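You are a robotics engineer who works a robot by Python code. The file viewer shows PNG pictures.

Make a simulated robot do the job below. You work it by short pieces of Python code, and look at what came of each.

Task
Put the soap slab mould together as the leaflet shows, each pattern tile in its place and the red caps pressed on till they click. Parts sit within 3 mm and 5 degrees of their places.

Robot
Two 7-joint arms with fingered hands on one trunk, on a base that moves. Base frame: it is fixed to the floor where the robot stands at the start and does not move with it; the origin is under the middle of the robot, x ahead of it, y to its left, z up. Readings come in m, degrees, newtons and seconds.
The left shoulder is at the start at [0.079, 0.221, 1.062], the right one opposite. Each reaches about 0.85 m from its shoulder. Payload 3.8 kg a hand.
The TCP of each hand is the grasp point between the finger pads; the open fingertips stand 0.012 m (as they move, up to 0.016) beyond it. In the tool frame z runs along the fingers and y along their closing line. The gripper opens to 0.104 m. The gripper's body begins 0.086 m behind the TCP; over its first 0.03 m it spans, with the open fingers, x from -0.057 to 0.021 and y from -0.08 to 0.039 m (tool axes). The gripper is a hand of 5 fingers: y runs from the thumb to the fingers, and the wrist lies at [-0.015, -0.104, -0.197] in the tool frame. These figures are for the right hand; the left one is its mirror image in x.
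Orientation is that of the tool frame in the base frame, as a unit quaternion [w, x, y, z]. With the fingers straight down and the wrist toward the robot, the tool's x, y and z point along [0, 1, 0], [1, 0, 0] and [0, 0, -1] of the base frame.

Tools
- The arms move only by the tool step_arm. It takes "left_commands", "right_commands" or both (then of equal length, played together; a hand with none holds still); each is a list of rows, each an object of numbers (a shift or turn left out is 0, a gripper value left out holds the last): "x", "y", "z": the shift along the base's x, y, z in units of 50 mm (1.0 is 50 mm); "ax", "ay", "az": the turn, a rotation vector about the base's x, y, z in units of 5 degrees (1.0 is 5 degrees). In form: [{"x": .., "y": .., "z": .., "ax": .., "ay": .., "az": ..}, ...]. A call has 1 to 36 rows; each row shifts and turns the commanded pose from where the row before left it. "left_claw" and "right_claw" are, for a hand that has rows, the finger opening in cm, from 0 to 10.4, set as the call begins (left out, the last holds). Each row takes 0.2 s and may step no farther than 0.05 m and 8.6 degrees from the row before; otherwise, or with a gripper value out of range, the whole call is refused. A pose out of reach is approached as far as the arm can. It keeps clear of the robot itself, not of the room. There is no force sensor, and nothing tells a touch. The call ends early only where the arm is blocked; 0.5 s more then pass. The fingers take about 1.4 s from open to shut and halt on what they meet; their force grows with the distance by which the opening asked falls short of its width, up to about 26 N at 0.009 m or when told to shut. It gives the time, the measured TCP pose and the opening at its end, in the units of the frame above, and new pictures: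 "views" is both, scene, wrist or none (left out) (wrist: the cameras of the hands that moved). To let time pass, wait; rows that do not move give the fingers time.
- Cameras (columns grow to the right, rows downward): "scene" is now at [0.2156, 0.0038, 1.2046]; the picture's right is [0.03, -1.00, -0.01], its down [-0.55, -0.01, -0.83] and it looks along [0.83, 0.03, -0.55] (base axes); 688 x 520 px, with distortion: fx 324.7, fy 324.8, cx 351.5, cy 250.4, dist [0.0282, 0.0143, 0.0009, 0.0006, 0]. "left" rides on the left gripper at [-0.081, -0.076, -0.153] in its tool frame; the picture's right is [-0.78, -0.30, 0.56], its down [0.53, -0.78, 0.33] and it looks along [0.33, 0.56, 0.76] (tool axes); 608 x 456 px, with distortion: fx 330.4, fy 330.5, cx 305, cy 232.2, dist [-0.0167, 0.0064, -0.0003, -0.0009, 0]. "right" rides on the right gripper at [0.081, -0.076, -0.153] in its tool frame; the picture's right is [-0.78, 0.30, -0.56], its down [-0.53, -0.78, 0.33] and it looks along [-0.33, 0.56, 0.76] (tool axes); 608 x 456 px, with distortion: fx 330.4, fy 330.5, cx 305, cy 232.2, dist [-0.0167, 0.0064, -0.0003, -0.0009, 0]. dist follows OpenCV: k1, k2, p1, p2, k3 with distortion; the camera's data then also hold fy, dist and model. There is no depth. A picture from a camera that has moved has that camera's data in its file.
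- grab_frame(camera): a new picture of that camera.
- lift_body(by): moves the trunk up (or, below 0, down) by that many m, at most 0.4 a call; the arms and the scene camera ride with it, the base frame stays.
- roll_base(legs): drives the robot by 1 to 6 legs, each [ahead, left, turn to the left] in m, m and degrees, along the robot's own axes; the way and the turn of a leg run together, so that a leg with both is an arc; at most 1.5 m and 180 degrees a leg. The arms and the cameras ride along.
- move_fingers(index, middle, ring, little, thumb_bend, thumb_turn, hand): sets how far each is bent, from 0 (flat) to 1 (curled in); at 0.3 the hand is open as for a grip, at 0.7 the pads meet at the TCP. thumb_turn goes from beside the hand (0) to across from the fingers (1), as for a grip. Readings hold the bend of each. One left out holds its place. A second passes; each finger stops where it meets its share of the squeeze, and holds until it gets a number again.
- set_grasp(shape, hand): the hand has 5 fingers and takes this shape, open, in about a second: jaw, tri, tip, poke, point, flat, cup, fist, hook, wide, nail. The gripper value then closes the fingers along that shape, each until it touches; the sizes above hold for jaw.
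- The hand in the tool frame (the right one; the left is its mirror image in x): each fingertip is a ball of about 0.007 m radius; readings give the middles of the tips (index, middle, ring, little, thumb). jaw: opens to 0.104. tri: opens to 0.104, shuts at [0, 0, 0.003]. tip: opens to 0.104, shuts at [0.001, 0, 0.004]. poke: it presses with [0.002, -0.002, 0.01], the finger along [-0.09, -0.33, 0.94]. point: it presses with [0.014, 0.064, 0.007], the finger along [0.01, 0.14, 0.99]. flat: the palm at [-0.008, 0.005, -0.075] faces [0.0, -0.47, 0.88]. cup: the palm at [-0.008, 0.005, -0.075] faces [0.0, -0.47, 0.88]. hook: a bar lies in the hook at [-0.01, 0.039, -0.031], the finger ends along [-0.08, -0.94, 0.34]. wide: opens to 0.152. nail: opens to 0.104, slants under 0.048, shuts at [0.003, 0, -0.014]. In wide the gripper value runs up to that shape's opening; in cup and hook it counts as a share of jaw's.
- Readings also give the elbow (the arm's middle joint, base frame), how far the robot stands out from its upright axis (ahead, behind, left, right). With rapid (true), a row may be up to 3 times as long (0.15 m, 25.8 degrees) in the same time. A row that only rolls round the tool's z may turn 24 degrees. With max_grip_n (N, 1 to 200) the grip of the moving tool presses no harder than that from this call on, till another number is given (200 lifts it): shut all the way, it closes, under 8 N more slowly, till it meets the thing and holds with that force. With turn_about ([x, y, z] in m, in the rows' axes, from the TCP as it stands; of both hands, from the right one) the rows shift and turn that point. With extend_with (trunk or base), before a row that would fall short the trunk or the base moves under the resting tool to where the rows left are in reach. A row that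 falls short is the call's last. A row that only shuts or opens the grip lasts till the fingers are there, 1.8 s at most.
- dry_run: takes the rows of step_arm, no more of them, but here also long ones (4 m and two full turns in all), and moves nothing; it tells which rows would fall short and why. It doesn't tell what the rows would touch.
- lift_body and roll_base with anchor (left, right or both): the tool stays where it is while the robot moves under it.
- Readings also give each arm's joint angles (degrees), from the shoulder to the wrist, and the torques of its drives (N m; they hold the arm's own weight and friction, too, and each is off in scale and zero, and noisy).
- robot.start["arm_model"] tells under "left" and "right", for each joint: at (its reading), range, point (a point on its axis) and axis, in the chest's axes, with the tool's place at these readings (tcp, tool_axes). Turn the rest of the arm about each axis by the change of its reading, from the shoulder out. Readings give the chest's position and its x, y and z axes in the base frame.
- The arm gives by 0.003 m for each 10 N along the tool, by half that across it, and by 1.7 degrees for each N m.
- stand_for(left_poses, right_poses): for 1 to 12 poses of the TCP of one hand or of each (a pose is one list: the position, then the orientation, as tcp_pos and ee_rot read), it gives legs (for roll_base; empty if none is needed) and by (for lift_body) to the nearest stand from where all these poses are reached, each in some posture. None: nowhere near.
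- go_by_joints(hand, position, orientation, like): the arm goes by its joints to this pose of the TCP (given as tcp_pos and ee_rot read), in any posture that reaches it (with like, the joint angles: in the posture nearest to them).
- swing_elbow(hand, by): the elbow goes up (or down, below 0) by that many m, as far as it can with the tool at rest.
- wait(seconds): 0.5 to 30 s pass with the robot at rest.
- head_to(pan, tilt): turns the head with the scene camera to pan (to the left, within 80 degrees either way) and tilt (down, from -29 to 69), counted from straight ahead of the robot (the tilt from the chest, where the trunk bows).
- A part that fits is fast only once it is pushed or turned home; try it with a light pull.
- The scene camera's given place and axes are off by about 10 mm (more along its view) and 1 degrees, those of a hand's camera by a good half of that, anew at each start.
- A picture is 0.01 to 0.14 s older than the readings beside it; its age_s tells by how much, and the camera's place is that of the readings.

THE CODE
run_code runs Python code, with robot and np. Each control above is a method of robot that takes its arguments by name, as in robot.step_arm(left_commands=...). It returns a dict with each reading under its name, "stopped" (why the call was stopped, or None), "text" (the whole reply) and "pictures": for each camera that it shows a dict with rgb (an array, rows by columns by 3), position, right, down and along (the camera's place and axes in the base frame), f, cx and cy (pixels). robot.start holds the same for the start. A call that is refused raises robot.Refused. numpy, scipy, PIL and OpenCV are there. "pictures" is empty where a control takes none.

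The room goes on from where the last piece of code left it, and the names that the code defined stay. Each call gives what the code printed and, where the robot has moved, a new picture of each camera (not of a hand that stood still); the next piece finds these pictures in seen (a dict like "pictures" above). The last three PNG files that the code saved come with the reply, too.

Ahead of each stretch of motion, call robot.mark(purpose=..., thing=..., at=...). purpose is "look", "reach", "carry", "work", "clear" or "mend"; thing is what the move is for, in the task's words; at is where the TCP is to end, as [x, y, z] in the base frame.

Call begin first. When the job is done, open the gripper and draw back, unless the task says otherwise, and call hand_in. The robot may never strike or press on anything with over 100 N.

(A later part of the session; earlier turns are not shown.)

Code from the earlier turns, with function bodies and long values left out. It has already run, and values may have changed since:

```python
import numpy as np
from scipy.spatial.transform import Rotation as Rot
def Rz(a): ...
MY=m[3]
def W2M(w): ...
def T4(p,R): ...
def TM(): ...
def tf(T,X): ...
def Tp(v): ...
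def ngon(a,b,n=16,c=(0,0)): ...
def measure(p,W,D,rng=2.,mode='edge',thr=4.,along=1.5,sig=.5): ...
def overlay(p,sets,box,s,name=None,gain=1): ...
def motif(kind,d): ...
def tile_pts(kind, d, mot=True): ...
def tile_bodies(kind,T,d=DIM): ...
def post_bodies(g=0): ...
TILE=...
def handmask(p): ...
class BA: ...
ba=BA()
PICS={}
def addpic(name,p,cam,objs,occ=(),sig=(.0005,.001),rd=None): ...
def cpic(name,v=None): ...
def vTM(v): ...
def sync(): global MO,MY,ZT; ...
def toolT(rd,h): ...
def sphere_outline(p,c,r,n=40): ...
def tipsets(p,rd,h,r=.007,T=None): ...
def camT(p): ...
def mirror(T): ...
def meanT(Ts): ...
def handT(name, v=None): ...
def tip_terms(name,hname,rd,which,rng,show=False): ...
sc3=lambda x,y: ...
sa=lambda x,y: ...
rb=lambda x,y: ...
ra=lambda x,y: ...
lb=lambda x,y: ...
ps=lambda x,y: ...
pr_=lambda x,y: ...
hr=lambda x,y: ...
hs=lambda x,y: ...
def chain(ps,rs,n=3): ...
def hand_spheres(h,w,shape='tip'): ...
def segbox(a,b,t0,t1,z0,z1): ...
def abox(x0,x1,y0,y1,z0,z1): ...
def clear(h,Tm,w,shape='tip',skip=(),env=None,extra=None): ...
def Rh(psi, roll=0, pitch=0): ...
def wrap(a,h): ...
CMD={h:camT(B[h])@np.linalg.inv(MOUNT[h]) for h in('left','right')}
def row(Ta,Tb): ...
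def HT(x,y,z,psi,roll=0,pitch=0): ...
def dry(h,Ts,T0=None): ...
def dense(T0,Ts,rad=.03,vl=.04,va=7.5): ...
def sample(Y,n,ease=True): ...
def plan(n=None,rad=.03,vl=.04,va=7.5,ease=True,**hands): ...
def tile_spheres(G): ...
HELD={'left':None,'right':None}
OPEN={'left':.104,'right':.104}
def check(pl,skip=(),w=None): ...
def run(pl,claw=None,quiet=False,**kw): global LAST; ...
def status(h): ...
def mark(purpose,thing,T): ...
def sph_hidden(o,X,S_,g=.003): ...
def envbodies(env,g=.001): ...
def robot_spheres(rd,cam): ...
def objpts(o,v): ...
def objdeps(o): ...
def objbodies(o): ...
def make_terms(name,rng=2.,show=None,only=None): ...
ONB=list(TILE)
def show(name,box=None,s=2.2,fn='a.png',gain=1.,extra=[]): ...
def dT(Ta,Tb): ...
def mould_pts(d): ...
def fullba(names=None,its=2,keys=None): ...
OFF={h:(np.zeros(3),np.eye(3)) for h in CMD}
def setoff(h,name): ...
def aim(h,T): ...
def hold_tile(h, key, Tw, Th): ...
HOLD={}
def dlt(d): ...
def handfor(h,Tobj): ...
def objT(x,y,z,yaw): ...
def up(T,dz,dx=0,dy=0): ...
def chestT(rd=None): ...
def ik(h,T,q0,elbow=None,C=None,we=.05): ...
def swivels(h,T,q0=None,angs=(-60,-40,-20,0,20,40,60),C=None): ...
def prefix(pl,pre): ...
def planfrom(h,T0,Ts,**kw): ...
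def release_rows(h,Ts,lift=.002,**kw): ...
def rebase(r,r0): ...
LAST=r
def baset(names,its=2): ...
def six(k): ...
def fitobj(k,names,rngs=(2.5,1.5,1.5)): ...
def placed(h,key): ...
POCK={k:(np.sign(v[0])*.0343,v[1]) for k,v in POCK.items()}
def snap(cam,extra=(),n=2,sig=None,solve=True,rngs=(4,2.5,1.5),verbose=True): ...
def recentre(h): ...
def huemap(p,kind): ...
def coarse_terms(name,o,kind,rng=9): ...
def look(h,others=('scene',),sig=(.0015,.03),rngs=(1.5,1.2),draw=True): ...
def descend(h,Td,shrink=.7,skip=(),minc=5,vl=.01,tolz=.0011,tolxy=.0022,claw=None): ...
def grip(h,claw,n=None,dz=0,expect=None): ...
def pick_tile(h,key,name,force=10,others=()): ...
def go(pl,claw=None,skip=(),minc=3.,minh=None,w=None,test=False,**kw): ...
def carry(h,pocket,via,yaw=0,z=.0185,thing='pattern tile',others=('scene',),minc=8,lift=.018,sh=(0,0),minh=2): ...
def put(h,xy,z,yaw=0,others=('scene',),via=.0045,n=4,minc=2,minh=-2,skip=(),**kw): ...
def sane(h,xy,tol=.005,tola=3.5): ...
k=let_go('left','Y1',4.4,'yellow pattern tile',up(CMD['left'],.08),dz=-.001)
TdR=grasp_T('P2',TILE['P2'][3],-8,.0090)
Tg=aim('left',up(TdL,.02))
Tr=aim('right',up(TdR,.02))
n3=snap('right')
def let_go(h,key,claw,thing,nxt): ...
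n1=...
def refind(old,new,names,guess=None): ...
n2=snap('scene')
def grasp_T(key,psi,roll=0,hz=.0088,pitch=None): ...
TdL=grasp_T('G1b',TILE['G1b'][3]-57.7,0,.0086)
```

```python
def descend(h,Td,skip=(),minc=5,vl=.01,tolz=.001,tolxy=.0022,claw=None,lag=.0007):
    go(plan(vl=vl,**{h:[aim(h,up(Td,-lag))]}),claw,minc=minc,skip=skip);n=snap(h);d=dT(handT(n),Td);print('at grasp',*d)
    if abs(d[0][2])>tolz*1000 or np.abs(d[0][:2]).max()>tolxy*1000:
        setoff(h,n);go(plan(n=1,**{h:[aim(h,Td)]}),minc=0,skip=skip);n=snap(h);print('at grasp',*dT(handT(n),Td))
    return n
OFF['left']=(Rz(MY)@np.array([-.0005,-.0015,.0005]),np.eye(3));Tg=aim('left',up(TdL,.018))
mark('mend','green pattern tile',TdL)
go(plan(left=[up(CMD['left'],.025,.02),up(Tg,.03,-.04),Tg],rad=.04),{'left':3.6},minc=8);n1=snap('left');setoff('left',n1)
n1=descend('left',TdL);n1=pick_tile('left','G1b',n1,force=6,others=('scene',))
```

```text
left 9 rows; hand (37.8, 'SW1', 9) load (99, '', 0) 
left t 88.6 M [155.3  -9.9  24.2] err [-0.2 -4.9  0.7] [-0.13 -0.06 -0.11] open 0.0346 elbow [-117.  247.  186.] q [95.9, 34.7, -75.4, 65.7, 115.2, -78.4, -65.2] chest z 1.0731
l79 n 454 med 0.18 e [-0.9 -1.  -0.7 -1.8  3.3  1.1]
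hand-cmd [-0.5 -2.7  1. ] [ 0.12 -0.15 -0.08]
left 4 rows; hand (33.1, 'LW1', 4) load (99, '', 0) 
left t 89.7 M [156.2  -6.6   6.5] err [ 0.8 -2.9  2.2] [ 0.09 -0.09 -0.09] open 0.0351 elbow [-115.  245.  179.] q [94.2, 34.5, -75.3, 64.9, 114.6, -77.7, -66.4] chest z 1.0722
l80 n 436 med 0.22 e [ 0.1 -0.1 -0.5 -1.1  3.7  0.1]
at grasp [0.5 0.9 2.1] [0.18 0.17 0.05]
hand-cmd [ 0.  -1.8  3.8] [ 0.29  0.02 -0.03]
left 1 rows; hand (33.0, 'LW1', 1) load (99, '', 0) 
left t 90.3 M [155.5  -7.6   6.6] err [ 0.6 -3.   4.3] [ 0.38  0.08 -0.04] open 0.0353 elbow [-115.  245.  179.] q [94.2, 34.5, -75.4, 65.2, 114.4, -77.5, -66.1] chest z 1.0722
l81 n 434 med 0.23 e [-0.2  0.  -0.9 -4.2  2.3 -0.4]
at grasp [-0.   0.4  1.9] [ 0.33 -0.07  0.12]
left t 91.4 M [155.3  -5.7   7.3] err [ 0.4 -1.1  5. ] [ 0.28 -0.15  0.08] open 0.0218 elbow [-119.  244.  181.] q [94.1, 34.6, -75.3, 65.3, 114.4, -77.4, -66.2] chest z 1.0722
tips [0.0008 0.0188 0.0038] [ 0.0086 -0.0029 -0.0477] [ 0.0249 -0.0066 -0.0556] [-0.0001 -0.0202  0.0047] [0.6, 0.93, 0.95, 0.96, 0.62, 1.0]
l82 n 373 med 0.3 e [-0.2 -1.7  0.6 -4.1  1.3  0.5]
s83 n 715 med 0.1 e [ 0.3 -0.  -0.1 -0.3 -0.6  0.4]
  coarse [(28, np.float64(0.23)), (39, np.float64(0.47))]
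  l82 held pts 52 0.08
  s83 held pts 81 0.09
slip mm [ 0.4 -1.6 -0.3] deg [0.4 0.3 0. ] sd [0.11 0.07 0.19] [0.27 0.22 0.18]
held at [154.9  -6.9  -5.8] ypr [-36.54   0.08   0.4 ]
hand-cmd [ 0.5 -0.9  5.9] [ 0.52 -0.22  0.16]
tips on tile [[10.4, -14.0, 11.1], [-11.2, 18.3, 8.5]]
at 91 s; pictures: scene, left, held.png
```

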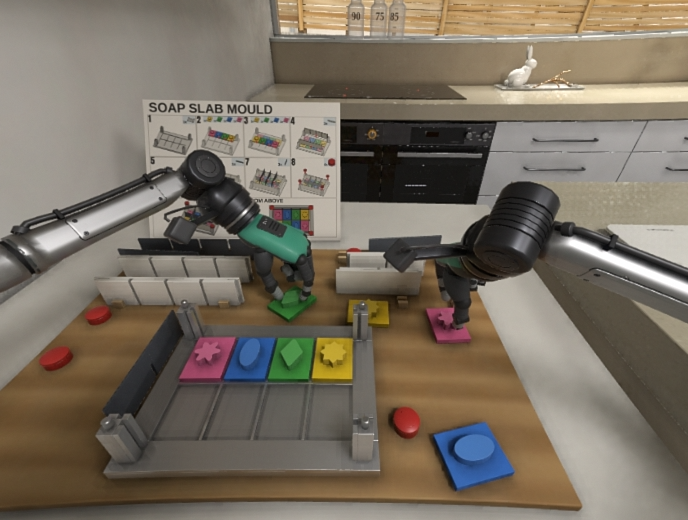

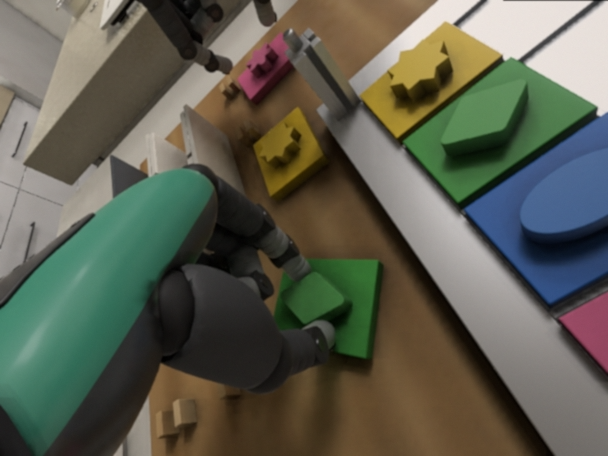

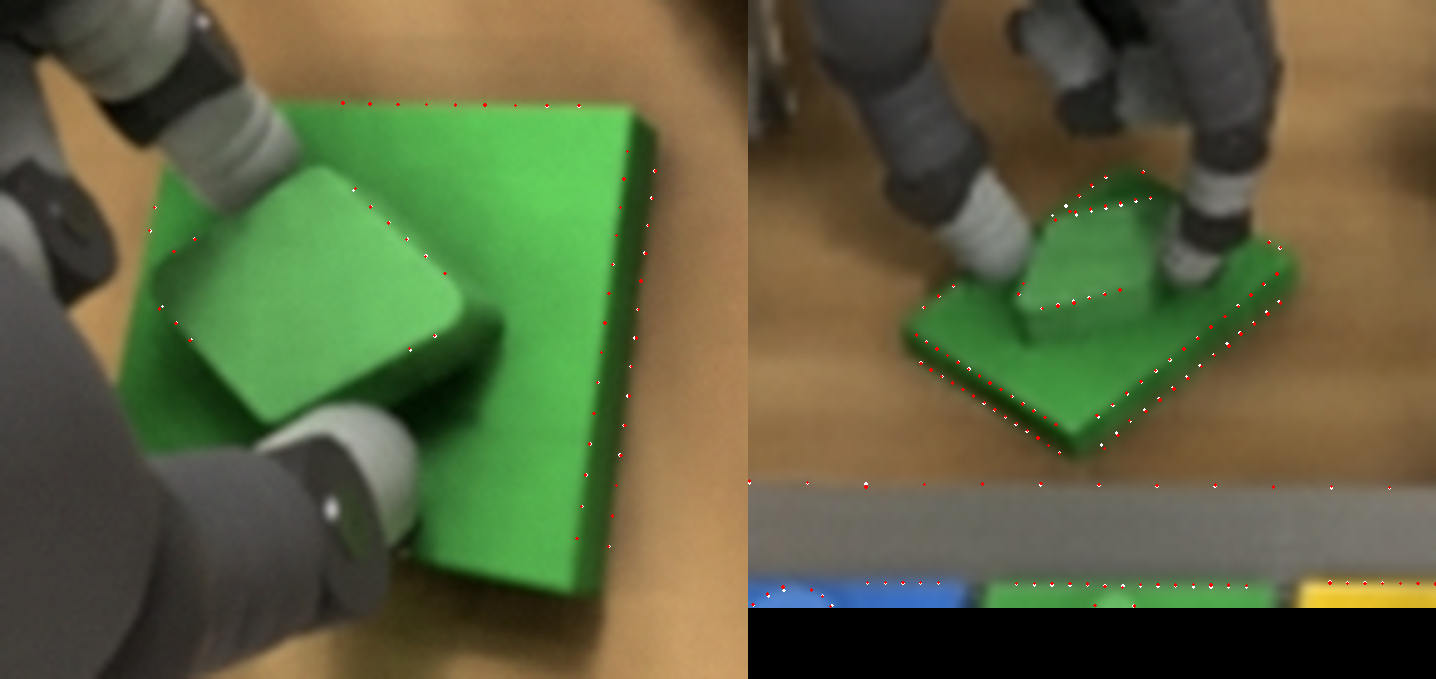

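```python
def pivot(T,pt,rotvec_tool):
    return T@T4(pt,np.eye(3))@T4([0,0,0],Rot.from_rotvec(rotvec_tool,degrees=True).as_matrix())@T4(-np.array(pt),np.eye(3))
Tn=up(pivot(CMD['left'],np.array([0,-.02,.004]),[3.6,0,0]),.003)
print(W2M(tf(Tn,[[0,.019,.004],[0,-.02,.004]])),W2M(tf(CMD['left'],[[0,.019,.004],[0,-.02,.004]])))
Tw=TM()@HOLD['left']['Tm']
go(plan(left=[Tn],n=3),minc=0,minh=-5);print(LAST['left_fingertips'],LAST['left_bend'])
n1=snap('left');hold_tile('left','G1b',Tw,handT(n1))
n1=look('left',('scene',),sig=(.0015,.0015,.001,.02,.02,.03));print('tips on tile',(tf(np.linalg.inv(HOLD['left']['G']),np.array(LAST['left_fingertips'])[[0,4]])*1000).round(1).tolist())
```

```text
[[ 0.1535 -0.0238 -0.0002]
 [ 0.1564  0.0151  0.0004]] [[ 0.1535 -0.0237 -0.0008]
 [ 0.1564  0.0151 -0.0026]]
left 3 rows; hand (30.8, 'SW1', 3) load (16.1, 'rack1', 3) 
left t 92.5 M [155.2  -7.6   6.4] err [ 0.3 -2.8  2.4] [-0.43 -0.22  0.3 ] open 0.0211 elbow [-117.  243.  179.] q [95.2, 34.2, -76.5, 66.4, 112.1, -77.5, -64.1] chest z 1.0721
[[-0.0001, 0.0176, 0.0034], [0.0077, -0.0022, -0.054], [0.0235, -0.0069, -0.0603], [0.0358, -0.0081, -0.0663], [0.0011, -0.0183, 0.0024]] [0.62, 0.97, 0.99, 1.0, 0.63, 1.0]
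l84 n 369 med 0.26 e [ 0.5 -0.3 -0.8 -3.2  2.   0.8]
l85 n 369 med 0.28 e [ 0.5 -0.3 -0.8 -3.   2.1  0.7]
s86 n 715 med 0.1 e [ 0.2 -0.2 -0.  -0.6 -0.4  0.4]
  coarse [(28, np.float64(0.17)), (39, np.float64(0.39))]
  l85 held pts 52 0.07
  s86 held pts 81 0.08
slip mm [-0.2 -0.1 -0.1] deg [0.2 0.1 0.1] sd [0.11 0.07 0.19] [0.3  0.22 0.18]
held at [154.6  -7.   -6. ] ypr [-36.47   0.18   0.57]
hand-cmd [-0.  -1.5  2.9] [-0.17 -0.29  0.3 ]
tips on tile [[9.2, -14.1, 9.4], [-9.1, 16.8, 10.6]]
at 93 s; pictures: scene, left, held.png
```

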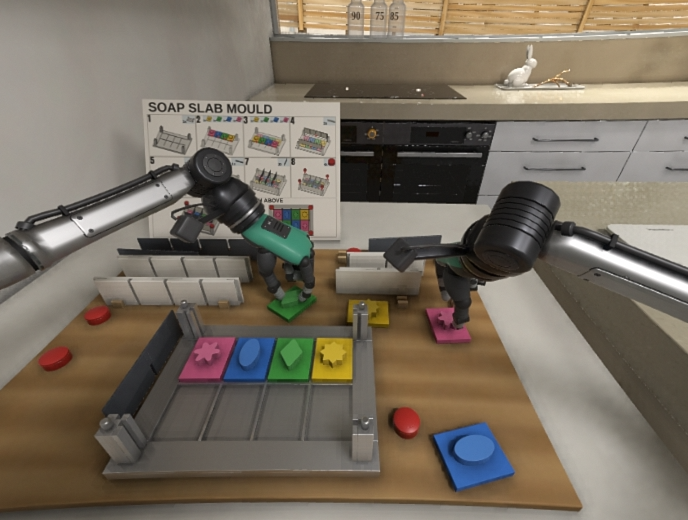

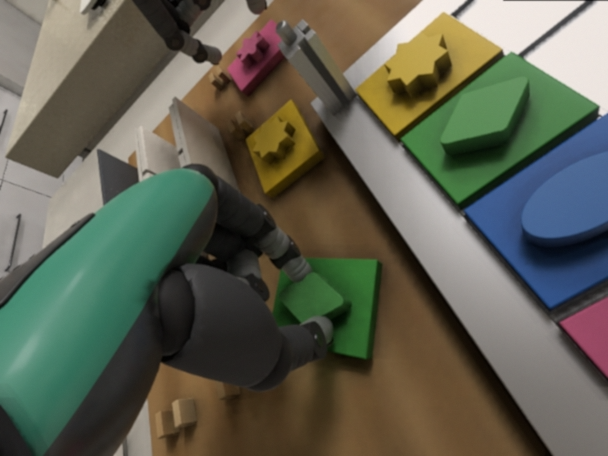

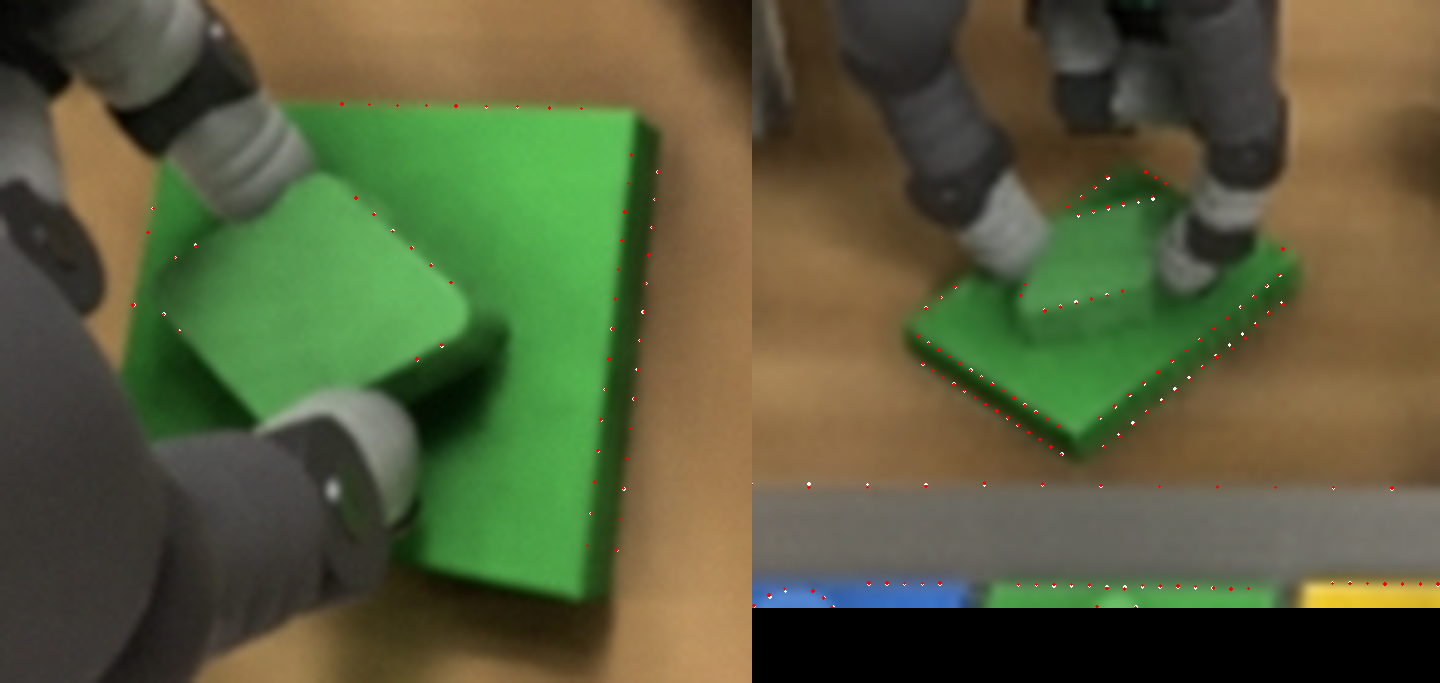

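```python
HELD['left']=tile_spheres(HOLD['left']['G'])
mark('carry','green pattern tile',objT(*POCK['nG'],.019,0))
go(plan(left=[up(CMD['left'],.014)],n=4),minc=0)
def tipsinfo(h): print('open',LAST[h+'_opening'],'tips on tile',(tf(np.linalg.inv(HOLD[h]['G']),np.array(LAST[h+'_fingertips'])[[0,4]])*1000).round(1).tolist())
n1=look('left',('scene',),sig=(.0015,.04));tipsinfo('left')
```

```text
left 4 rows; hand (30.8, 'SW1', 1) load (16.0, 'rack1', 1) 
left t 93.8 M [155.4  -7.   17.4] err [ 0.5 -2.1 -0.6] [ 0.14 -0.19 -0.04] open 0.021 elbow [-115.  243.  190.] q [97.4, 34.1, -77.9, 66.2, 113.4, -78.4, -63.9] chest z 1.0727
l87 n 388 med 0.23 e [ 0.8 -0.3 -0.3 -1.6  2.3  1.1]
s88 n 715 med 0.1 e [ 0.3  0.  -0.1 -0.1 -0.5  0.3]
  coarse [(30, np.float64(0.25)), (39, np.float64(0.26))]
  l87 held pts 51 0.08
  s88 held pts 80 0.1
slip mm [-0.1 -0.3 -0.3] deg [2.2 0.2 0.5] sd [0.11 0.07 0.19] [0.29 0.23 0.18]
held at [154.   -6.9   5.5] ypr [-36.44   0.75   3.13]
hand-cmd [-0.4 -1.4  0.7] [ 0.29 -0.2  -0.19]
open 0.021 tips on tile [[9.1, -13.5, 10.3], [-10.6, 16.5, 9.0]]
at 94 s; pictures: scene, left, held.png
```

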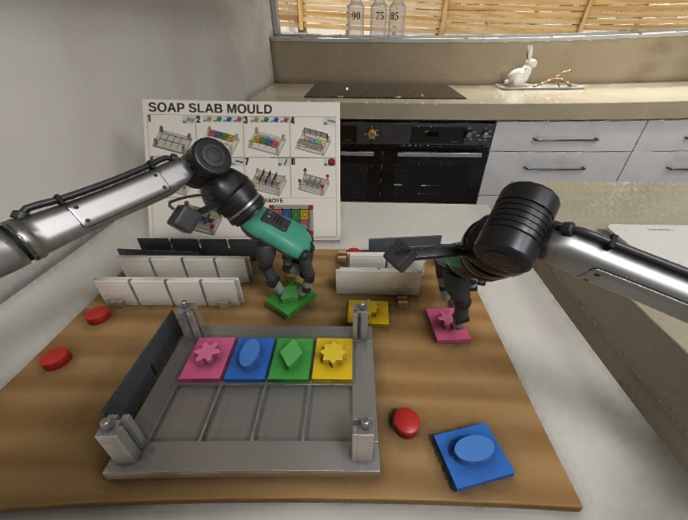

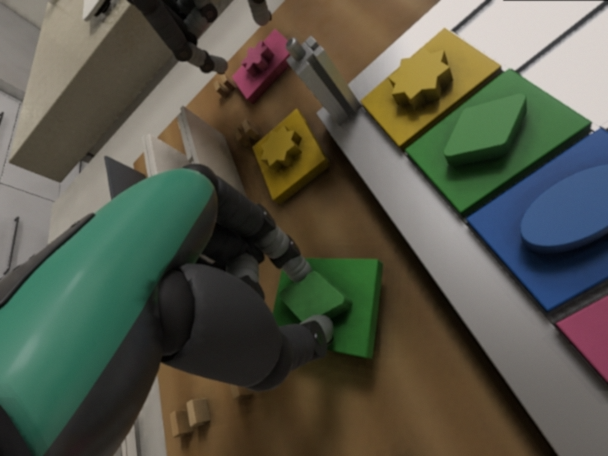

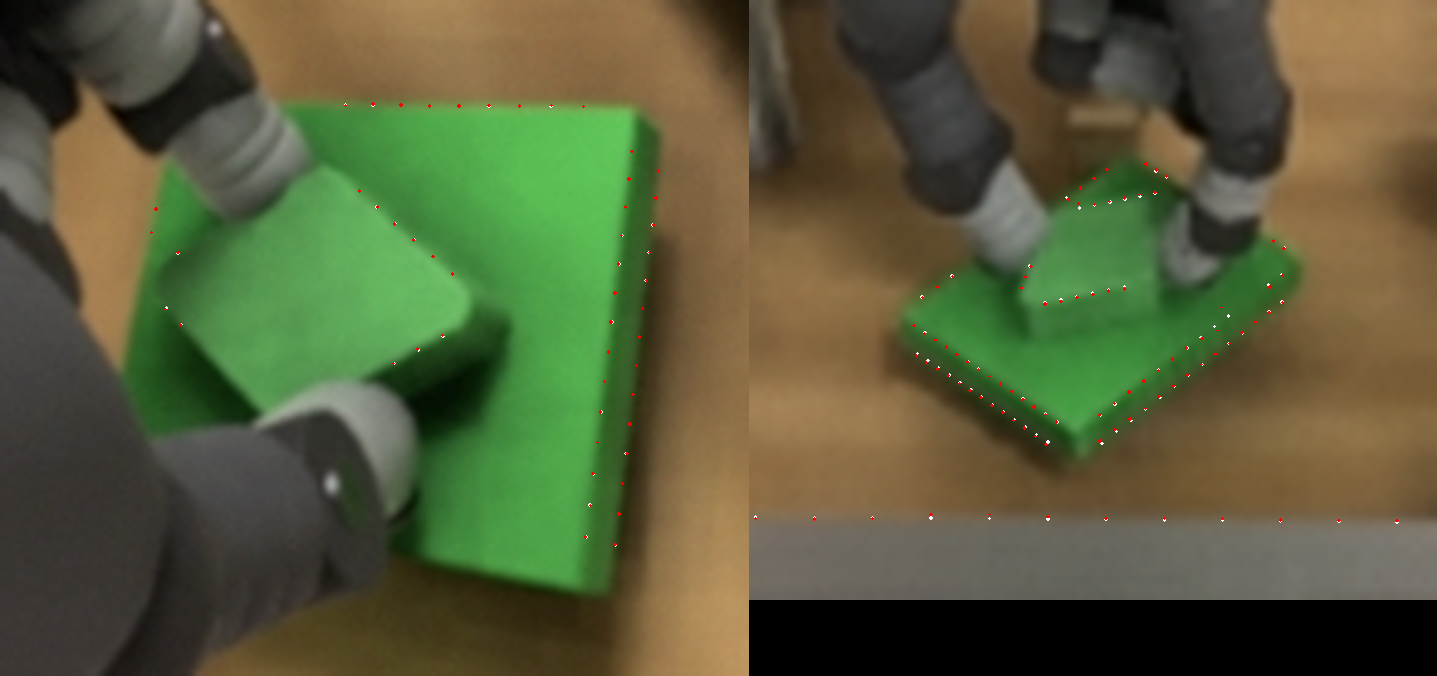

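```python
def carry(h,pocket,via,yaw=0,z=.0185,thing='pattern tile',others=('scene',),minc=8,lift=.014,sh=(0,0),minh=2,vl=.025):
    Tg=aim(h,handfor(h,objT(POCK[pocket][0]+sh[0],POCK[pocket][1]+sh[1],z,yaw)));mark('carry',thing,up(Tg,-.012));w0=LAST[h+'_opening']
    if lift: go(plan(n=4,**{h:[up(CMD[h],lift)]}),minc=0)
    if LAST[h+'_opening']<w0-.007: raise RuntimeError('lost')
    go(plan(vl=vl,va=6,rad=.04,**{h:via(CMD[h],Tg)+[Tg]}),minc=minc,minh=minh)
    if LAST[h+'_opening']<w0-.007: raise RuntimeError('lost')
    return look(h,others,sig=(.002,.04))
OFF['left']=(Rz(MY)@np.array([-.0005,-.0014,.0003]),np.eye(3))
n1=carry('left','nG',lambda c,g:[up(c,.036,-.02),up(g,.024,.012),up(g,.012,-.001)],thing='green pattern tile',others=('scene',),minc=6,sh=(-.001,0),lift=0);tipsinfo('left')
```

```text
left 11 rows; hand (35.1, 'SW1', 1) load (18.8, 'rack1', 1) 
left t 96.4 M [-35.3  29.1  31.5] err [-0.3 -1.4  0.1] [ 0.03  0.29 -0.28] open 0.0211 elbow [-286.  387.  209.] q [94.2, 79.0, -77.7, 134.1, 93.0, -54.5, -2.3] chest z 1.0731
l89 n 329 med 0.2 e [ 0.   0.   1.8 -0.1  1.9  0. ]
s90 n 536 med 0.11 e [ 0.  -0.2  0.  -0.4  0.   0.1]
  coarse [(30, np.float64(0.28)), (36, np.float64(0.25))]
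  l89 held pts 46 0.09
  s90 held pts 50 0.07
slip mm [ 0.4  0.  -0.4] deg [ 0.4 -0.8  0.1] sd [0.12 0.07 0.22] [0.37 0.3  0.2 ]
held at [-35.4  28.3  19.1] ypr [-0.22 -0.48  0.43]
hand-cmd [-1.  -0.6  1.3] [ 0.01  0.28 -0.27]
open 0.0211 tips on tile [[8.8, -13.4, 10.8], [-10.0, 15.8, 9.7]]
at 96 s; pictures: scene, left, held.png
```

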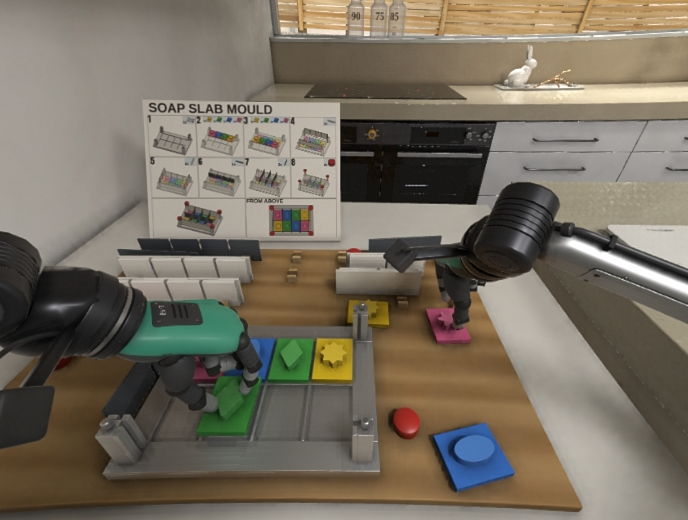

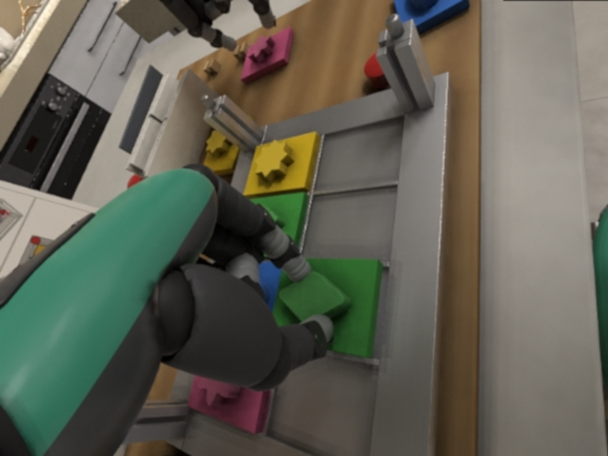

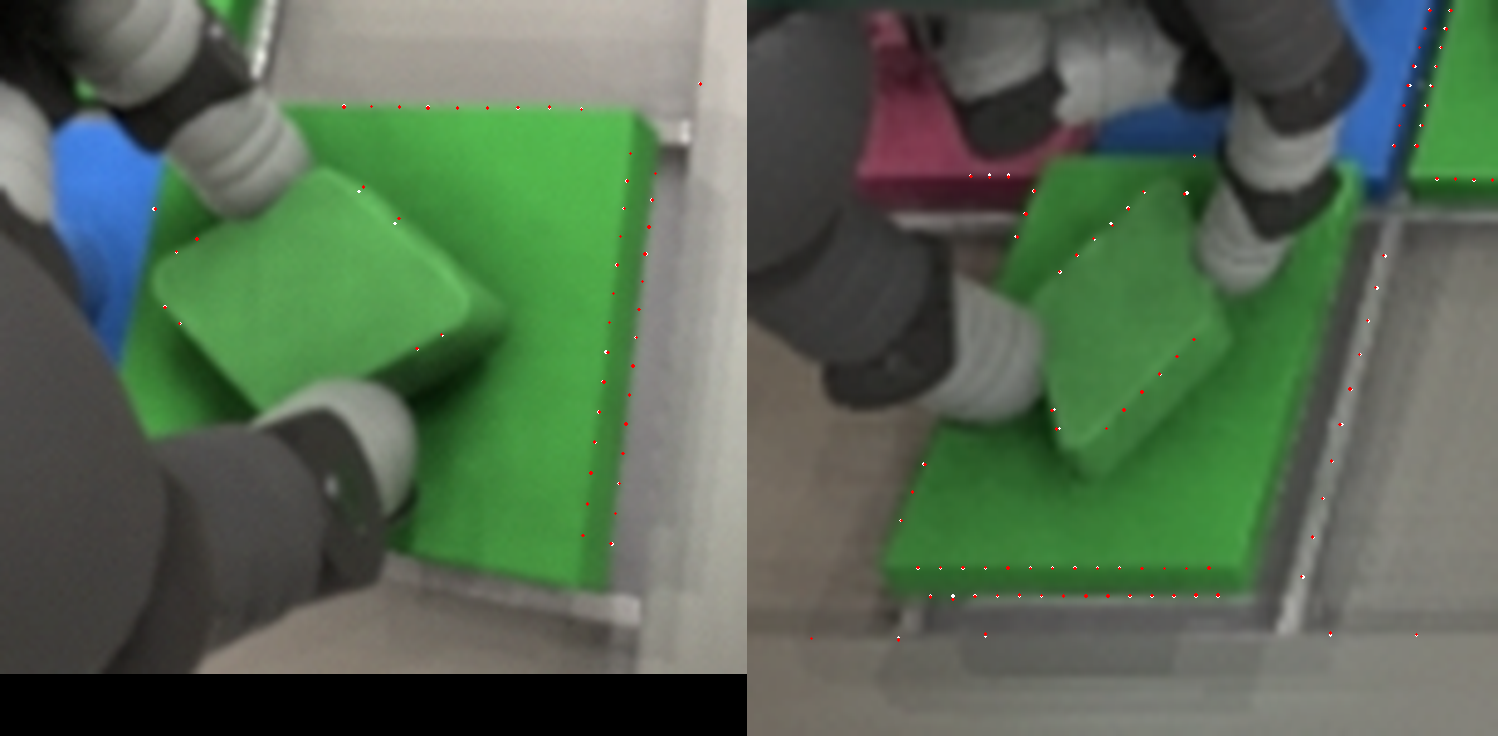

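```python
n1=put('left',POCK['nG'],.0062,others=('scene',),via=.0065)
```

```text
left 4 rows; hand (41.1, 'postNL', 4) load (52.9, 'postNL', 1) 
left t 97.5 M [-35.5  26.4  21.5] err [-1.8 -3.4  3. ] [-0.33 -0.36  0.1 ] open 0.0211 elbow [-288.  389.  202.] q [92.5, 79.0, -78.6, 134.1, 90.9, -52.3, -1.8] chest z 1.0746
l91 n 307 med 0.22 e [ 0.1 -0.1  1.  -0.1  1.2  0.8]
s92 n 514 med 0.12 e [ 0.1 -0.1 -0.1 -0.2 -0.3  0.1]
  coarse [(28, np.float64(0.43)), (34, np.float64(0.3))]
  l91 held pts 43 0.09
  s92 held pts 43 0.09
slip mm [0.2 0.  0.5] deg [-1.6 -0.8  0.6] sd [0.13 0.08 0.23] [0.35 0.35 0.19]
held at [-34.1  25.9   7.9] ypr [ 0.94 -1.36 -1.79]
hand-cmd [-1.1 -2.2  2.5] [-0.13 -0.32  0.05]
at 98 s; pictures: scene, left, held.png
```

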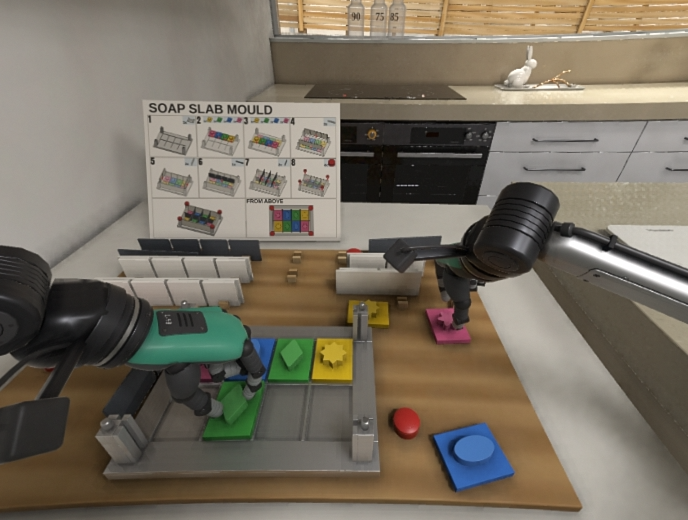

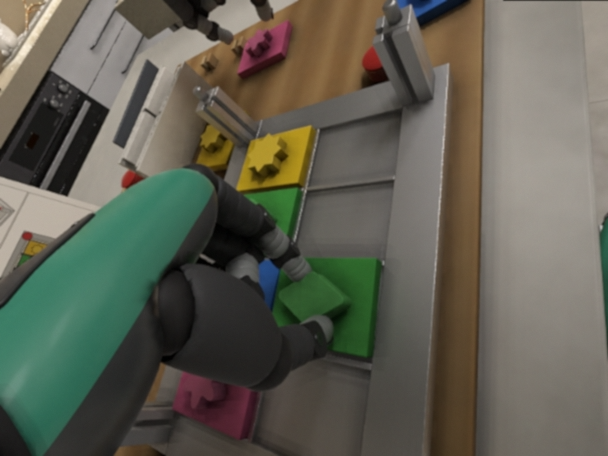

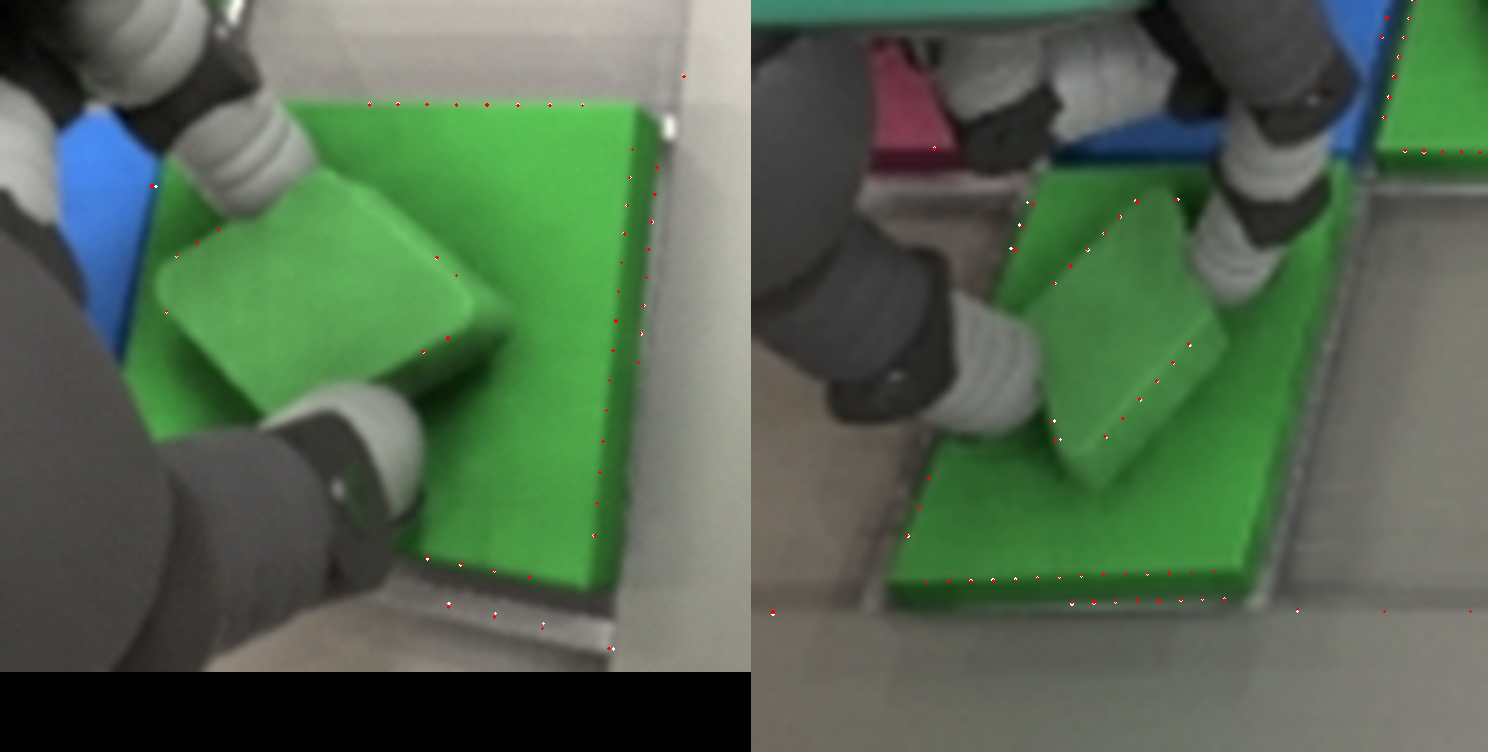

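```python
def nudge(h,dx=0,dy=0,dz=0,dyaw=0,others=('scene',),n=2,**kw):
    T=CMD[h].copy();c=(T@HOLD[h]['G'])[:3,3];D=T4(c,np.eye(3))@T4([0,0,0],Rz(dyaw))@T4(-c,np.eye(3))
    run(plan(n=n,rad=0,ease=False,**{h:[up(D@T,dz,dx,dy)]}));return look(h,others,**kw)
n1=nudge('left',0,.0018,0,-.6)
```

```text
left t 98.4 M [-35.   29.8  18. ] err [-1.3 -1.8 -0.5] [0.08 0.16 0.22] open 0.0198 elbow [-284.  386.  206.] q [92.5, 79.0, -78.6, 133.6, 91.9, -52.9, -3.0] chest z 1.0744
l93 n 305 med 0.22 e [-0.3 -0.7 -0.1  0.7 -0.  -0.2]
s94 n 515 med 0.11 e [-0.1 -0.2  0.  -0.5 -0.   0.1]
  coarse [(10, np.float64(0.11)), (20, np.float64(0.43))]
  l93 held pts 38 0.09
  s94 held pts 46 0.09
slip mm [-0.2 -0.2 -0.3] deg [2.4 0.3 0. ] sd [0.15 0.07 0.22] [0.35 0.35 0.19]
held at [-34.3  28.2   5.9] ypr [ 0.4  -0.56  0.89]
hand-cmd [-1.1 -1.6  0.8] [0.17 0.14 0.09]
at 98 s; pictures: scene, held.png
```

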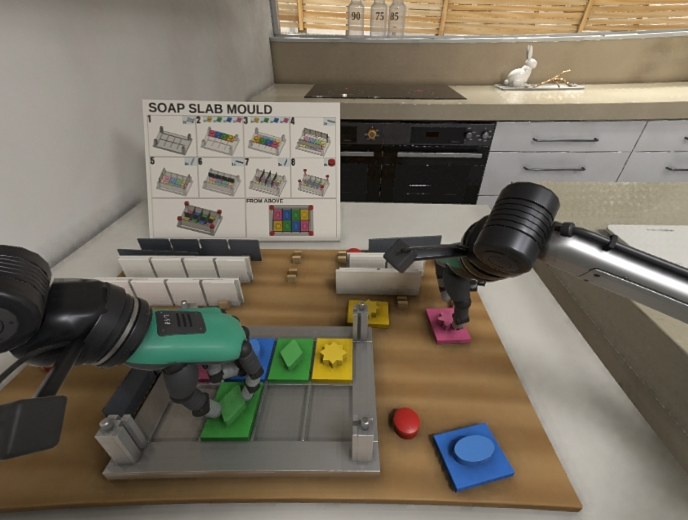

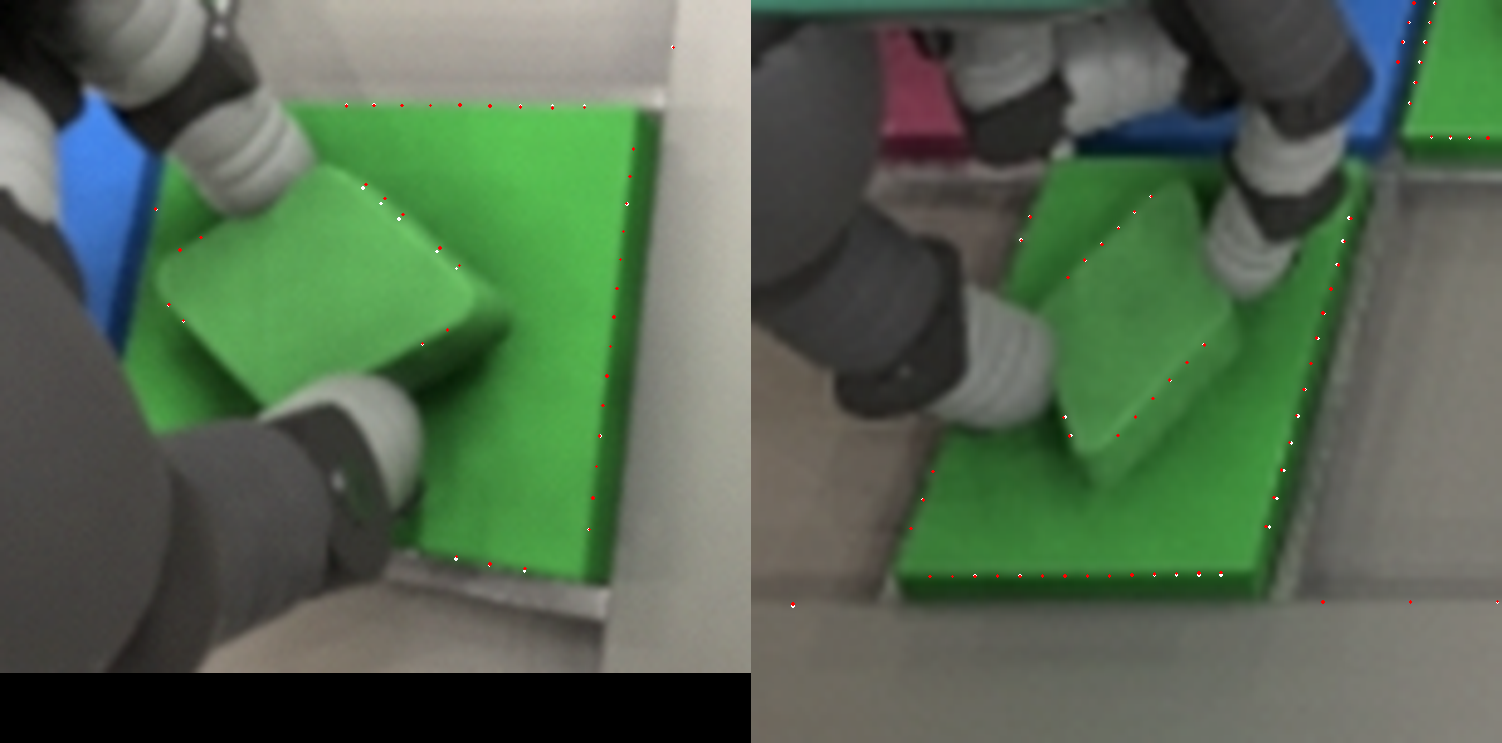

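```python
k=let_go('left','G1b',3.6,'green pattern tile',up(CMD['left'],.08))
def grasp_T(key,psi,roll=0,hz=.0088,pitch=1.):
    x,y,z,_=TILE[key];R=Rh(psi,roll,pitch);return TM()@T4(np.array([x,y,z+hz])-R@[0,0,.0036],R)
for h,a,b in [('left',-115.3,-22.5),('left',-70.3,22.5),('left',19.7,-67.5),('right',109.7,22.5)]:
    print(h,a,b,[(ro,float(clear(h,T4([*TILE['Y2'][:2],.007],Rh(a,ro)),.042)[0]),float(clear(h,T4([*POCK['nY'],.019],Rh(b,ro)),.042)[0])) for ro in(-20,-10,0,10,20)])
swivels('right',HT(-.034,.0825,.019,22.5))
swivels('left',HT(-.034,.0825,.019,-22.5,-15))
```

```text
left t 99.9 M [-35.   29.9  18.2] err [-1.3 -1.7 -0.3] [0.08 0.16 0.22] open 0.035 elbow [-285.  388.  204.] q [92.5, 78.9, -78.6, 133.6, 91.9, -53.0, -3.0] chest z 1.0745
tips [-0.0001  0.0266  0.0038] [ 0.0097 -0.0039 -0.0483] [ 0.0249 -0.0079 -0.057 ] [-0.0003 -0.0267  0.0025] [0.55, 0.93, 0.96, 0.97, 0.57, 1.0]
left -115.3 -22.5 [(-20, -5.0, -5.1), (-10, 4.4, -3.6), (0, 14.8, 1.0), (10, 23.1, 5.4), (20, 12.5, 6.9)]
left -70.3 22.5 [(-20, -9.1, 2.3), (-10, -1.7, 8.8), (0, 3.8, 15.1), (10, 10.8, 20.7), (20, 1.1, 25.6)]
left 19.7 -67.5 [(-20, -5.2, 12.5), (-10, 0.5, 12.1), (0, 7.1, 8.0), (10, 4.8, 2.2), (20, 2.6, -3.4)]
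right 109.7 22.5 [(-20, 1.9, 12.7), (-10, 11.5, 20.4), (0, 13.9, 26.3), (10, 3.8, 28.5), (20, -6.0, 27.3)]
   -60 err 0.000 miss 0.000 [-184. -236.   29.] [  58.  -15.  -59.  100.    8. -105.   44.]
   -40 err 0.000 miss 0.000 [-137. -270.   77.] [  72.   -8.  -68.  100.   25. -101.   58.]
   -20 err 0.000 miss 0.000 [-107. -292.  143.] [ 88.  -3. -79. 100.  40. -93.  70.]
   0 err 0.000 miss 0.000 [ -96. -299.  217.] [104.  -2. -90. 100.  54. -83.  80.]
   20 err 0.000 miss 0.000 [-107. -292.  291.] [ 120.   -3. -101.  100.   66.  -70.   88.]
   40 err 0.000 miss 0.000 [-137. -269.  356.] [ 135.   -8. -112.  100.   77.  -56.   93.]
   60 err 0.000 miss 0.000 [-184. -235.  404.] [ 150.  -15. -121.  100.   90.  -42.   95.]
   -60 err 0.013 miss 0.263 [-353.  403.  198.] [ 159.   94. -147.  138.   82.  -52.   31.]
   -40 err 0.010 miss 0.175 [-352.  403.  199.] [ 159.   94. -147.  138.   82.  -52.   31.]
   -20 err 0.005 miss 0.083 [-352.  403.  200.] [ 159.   94. -147.  138.   82.  -52.   31.]
   0 err 0.000 miss 0.000 [-350.  403.  213.] [ 121.   92. -109.  138.   83.  -50.   31.]
   20 err 0.000 miss 0.000 [-342.  388.  307.] [ 15. 109.  -8. 138.  92. -32.  33.]
   40 err 0.000 miss 0.000 [-327.  343.  390.] [  9. 128.  -8. 138. 109. -15.  25.]
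   60 err 0.002 miss 0.032 [-313.  298.  434.] [  6. 141.  -9. 138. 164.  -6. -25.]
at 100 s; pictures: scene, left
```

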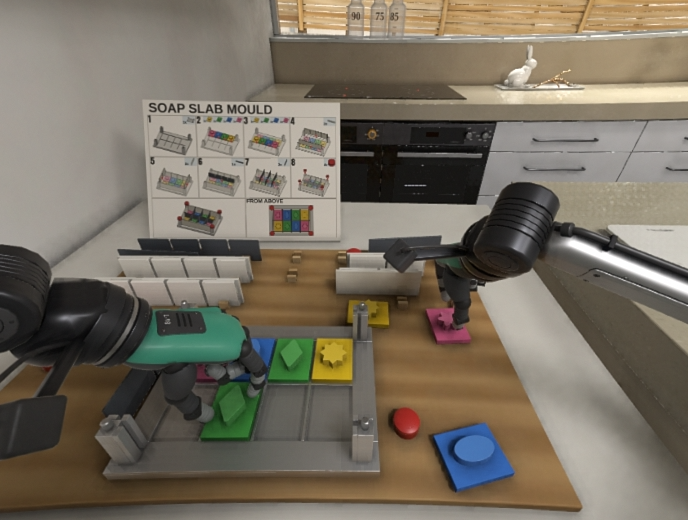

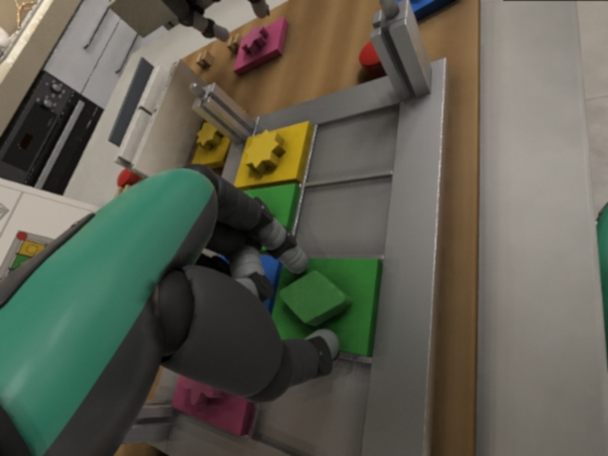

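```python
def descend(h,Td,skip=(),minc=5,vl=.01,tolz=(-.0012,.0013),tolxy=.0022,claw=None,also=None,lag=0):
    rows=plan(vl=vl,**{h:[aim(h,up(Td,-lag))]})
    if also:
        o=list(also)[0];n=max(len(also[o]),len(rows[h]));rows={h:[CMD[h]]*(n-len(rows[h]))+rows[h],o:also[o]+[also[o][-1]]*(n-len(also[o]))}
    go(rows,claw,minc=minc,skip=skip);n=snap(h);d=dT(handT(n),Td);print('at grasp',*d)
    if not(tolz[0]<d[0][2]/1000<tolz[1]) or np.abs(d[0][:2]).max()>tolxy*1000:
        setoff(h,n);go(plan(n=1,**{h:[aim(h,Td)]}),minc=0,skip=skip);n=snap(h);print('at grasp',*dT(handT(n),Td))
    return n
TdR=grasp_T('P2',TILE['P2'][3],-8,.0091)
Tpark=HT(.15,.20,.12,-70)
mark('reach','pink pattern tile',TdR)
n1=descend('right',TdR,also=plan(left=[up(CMD['left'],.085,.01,.0),Tpark],rad=.06))
n2=snap('scene');n3=snap('left');fitobj(k,[n2,n3]);setoff('left',n3)
n1=pick_tile('right','P2',n1,force=7,others=('scene',))
```

```text
right 10 rows; hand (13.6, 'rack5', 9) load (99, '', 0) 
left 10 rows; hand (36.7, 'pinFL', 7) load (99, '', 0) 
right t 102.4 M [ 112.  -253.     7.4] err [ 1.3 -0.5  0.1] [ 0.33 -0.29 -0.15] open 0.0415 elbow [-173. -521.  148.] q [85.2, 43.9, -69.9, 110.6, 45.4, -86.0, 52.9] chest z 1.0707
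left t 102.4 M [150.8 197.5 120.3] err [ 0.8 -2.5  0.3] [-0.08 -0.14 -0.12] open 0.035 elbow [-187.  334.  228.] q [105.5, 56.8, -73.4, 67.6, 114.8, -85.9, -55.1] chest z 1.0707
r95 n 134 med 0.14 e [0.5 0.9 1.  0.1 1.2 0.8]
at grasp [1.6 1.5 0.2] [ 0.14 -0.38 -0.05]
s96 n 759 med 0.1 e [ 0.5 -0.4  0.2 -1.1 -0.8  0.8]
l97 n 433 med 0.25 e [ 0.6 -1.2 -1.3 -1.4 -1.1  0.1]
G1bp94 [-34.9  28.2   6.5] [ 0.12  0.58 -0.09] sd [0.06 0.06 0.09] [0.18 0.21 0.25] [np.float64(0.14), np.float64(0.15)]
hand-cmd [ 0.3 -2.7  0.3] [ 0.13  0.02 -0.05]
right t 103.6 M [ 112.  -253.2    7.5] err [ 1.3 -0.7  0.2] [ 0.08 -0.24 -0.15] open 0.0253 elbow [-173. -521.  148.] q [85.2, 43.9, -69.9, 110.6, 45.4, -86.0, 52.9] chest z 1.0707
tips [0.     0.0169 0.0035] [-0.0096 -0.0035 -0.049 ] [-0.024  -0.0071 -0.0575] [-0.0004 -0.0225  0.0027] [0.61, 0.94, 0.96, 0.97, 0.58, 1.0]
r98 n 85 med 0.06 e [ 0.5  0.7  0.8 -0.6  2.   0.1]
s99 n 727 med 0.11 e [ 0.3 -0.4  0.2 -1.2 -0.8  0.5]
  coarse [(37, np.float64(0.25)), (38, np.float64(0.25))]
  r98 held pts 65 0.13
  s99 held pts 39 0.34
slip mm [ 0.5  0.1 -0.1] deg [ 0.2 -0.1 -0.1] sd [0.1  0.16 0.27] [0.24 0.24 0.15]
held at [ 110.  -254.8   -5.4] ypr [ 4.17 -0.15  0.12]
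hand-cmd [ 1.6 -0.4  0.1] [ 0.09 -0.24 -0.04]
tips on tile [[19.3, 1.3, 9.2], [-20.1, 1.0, 10.6]]
at 104 s; pictures: scene, right, left, held.png
```

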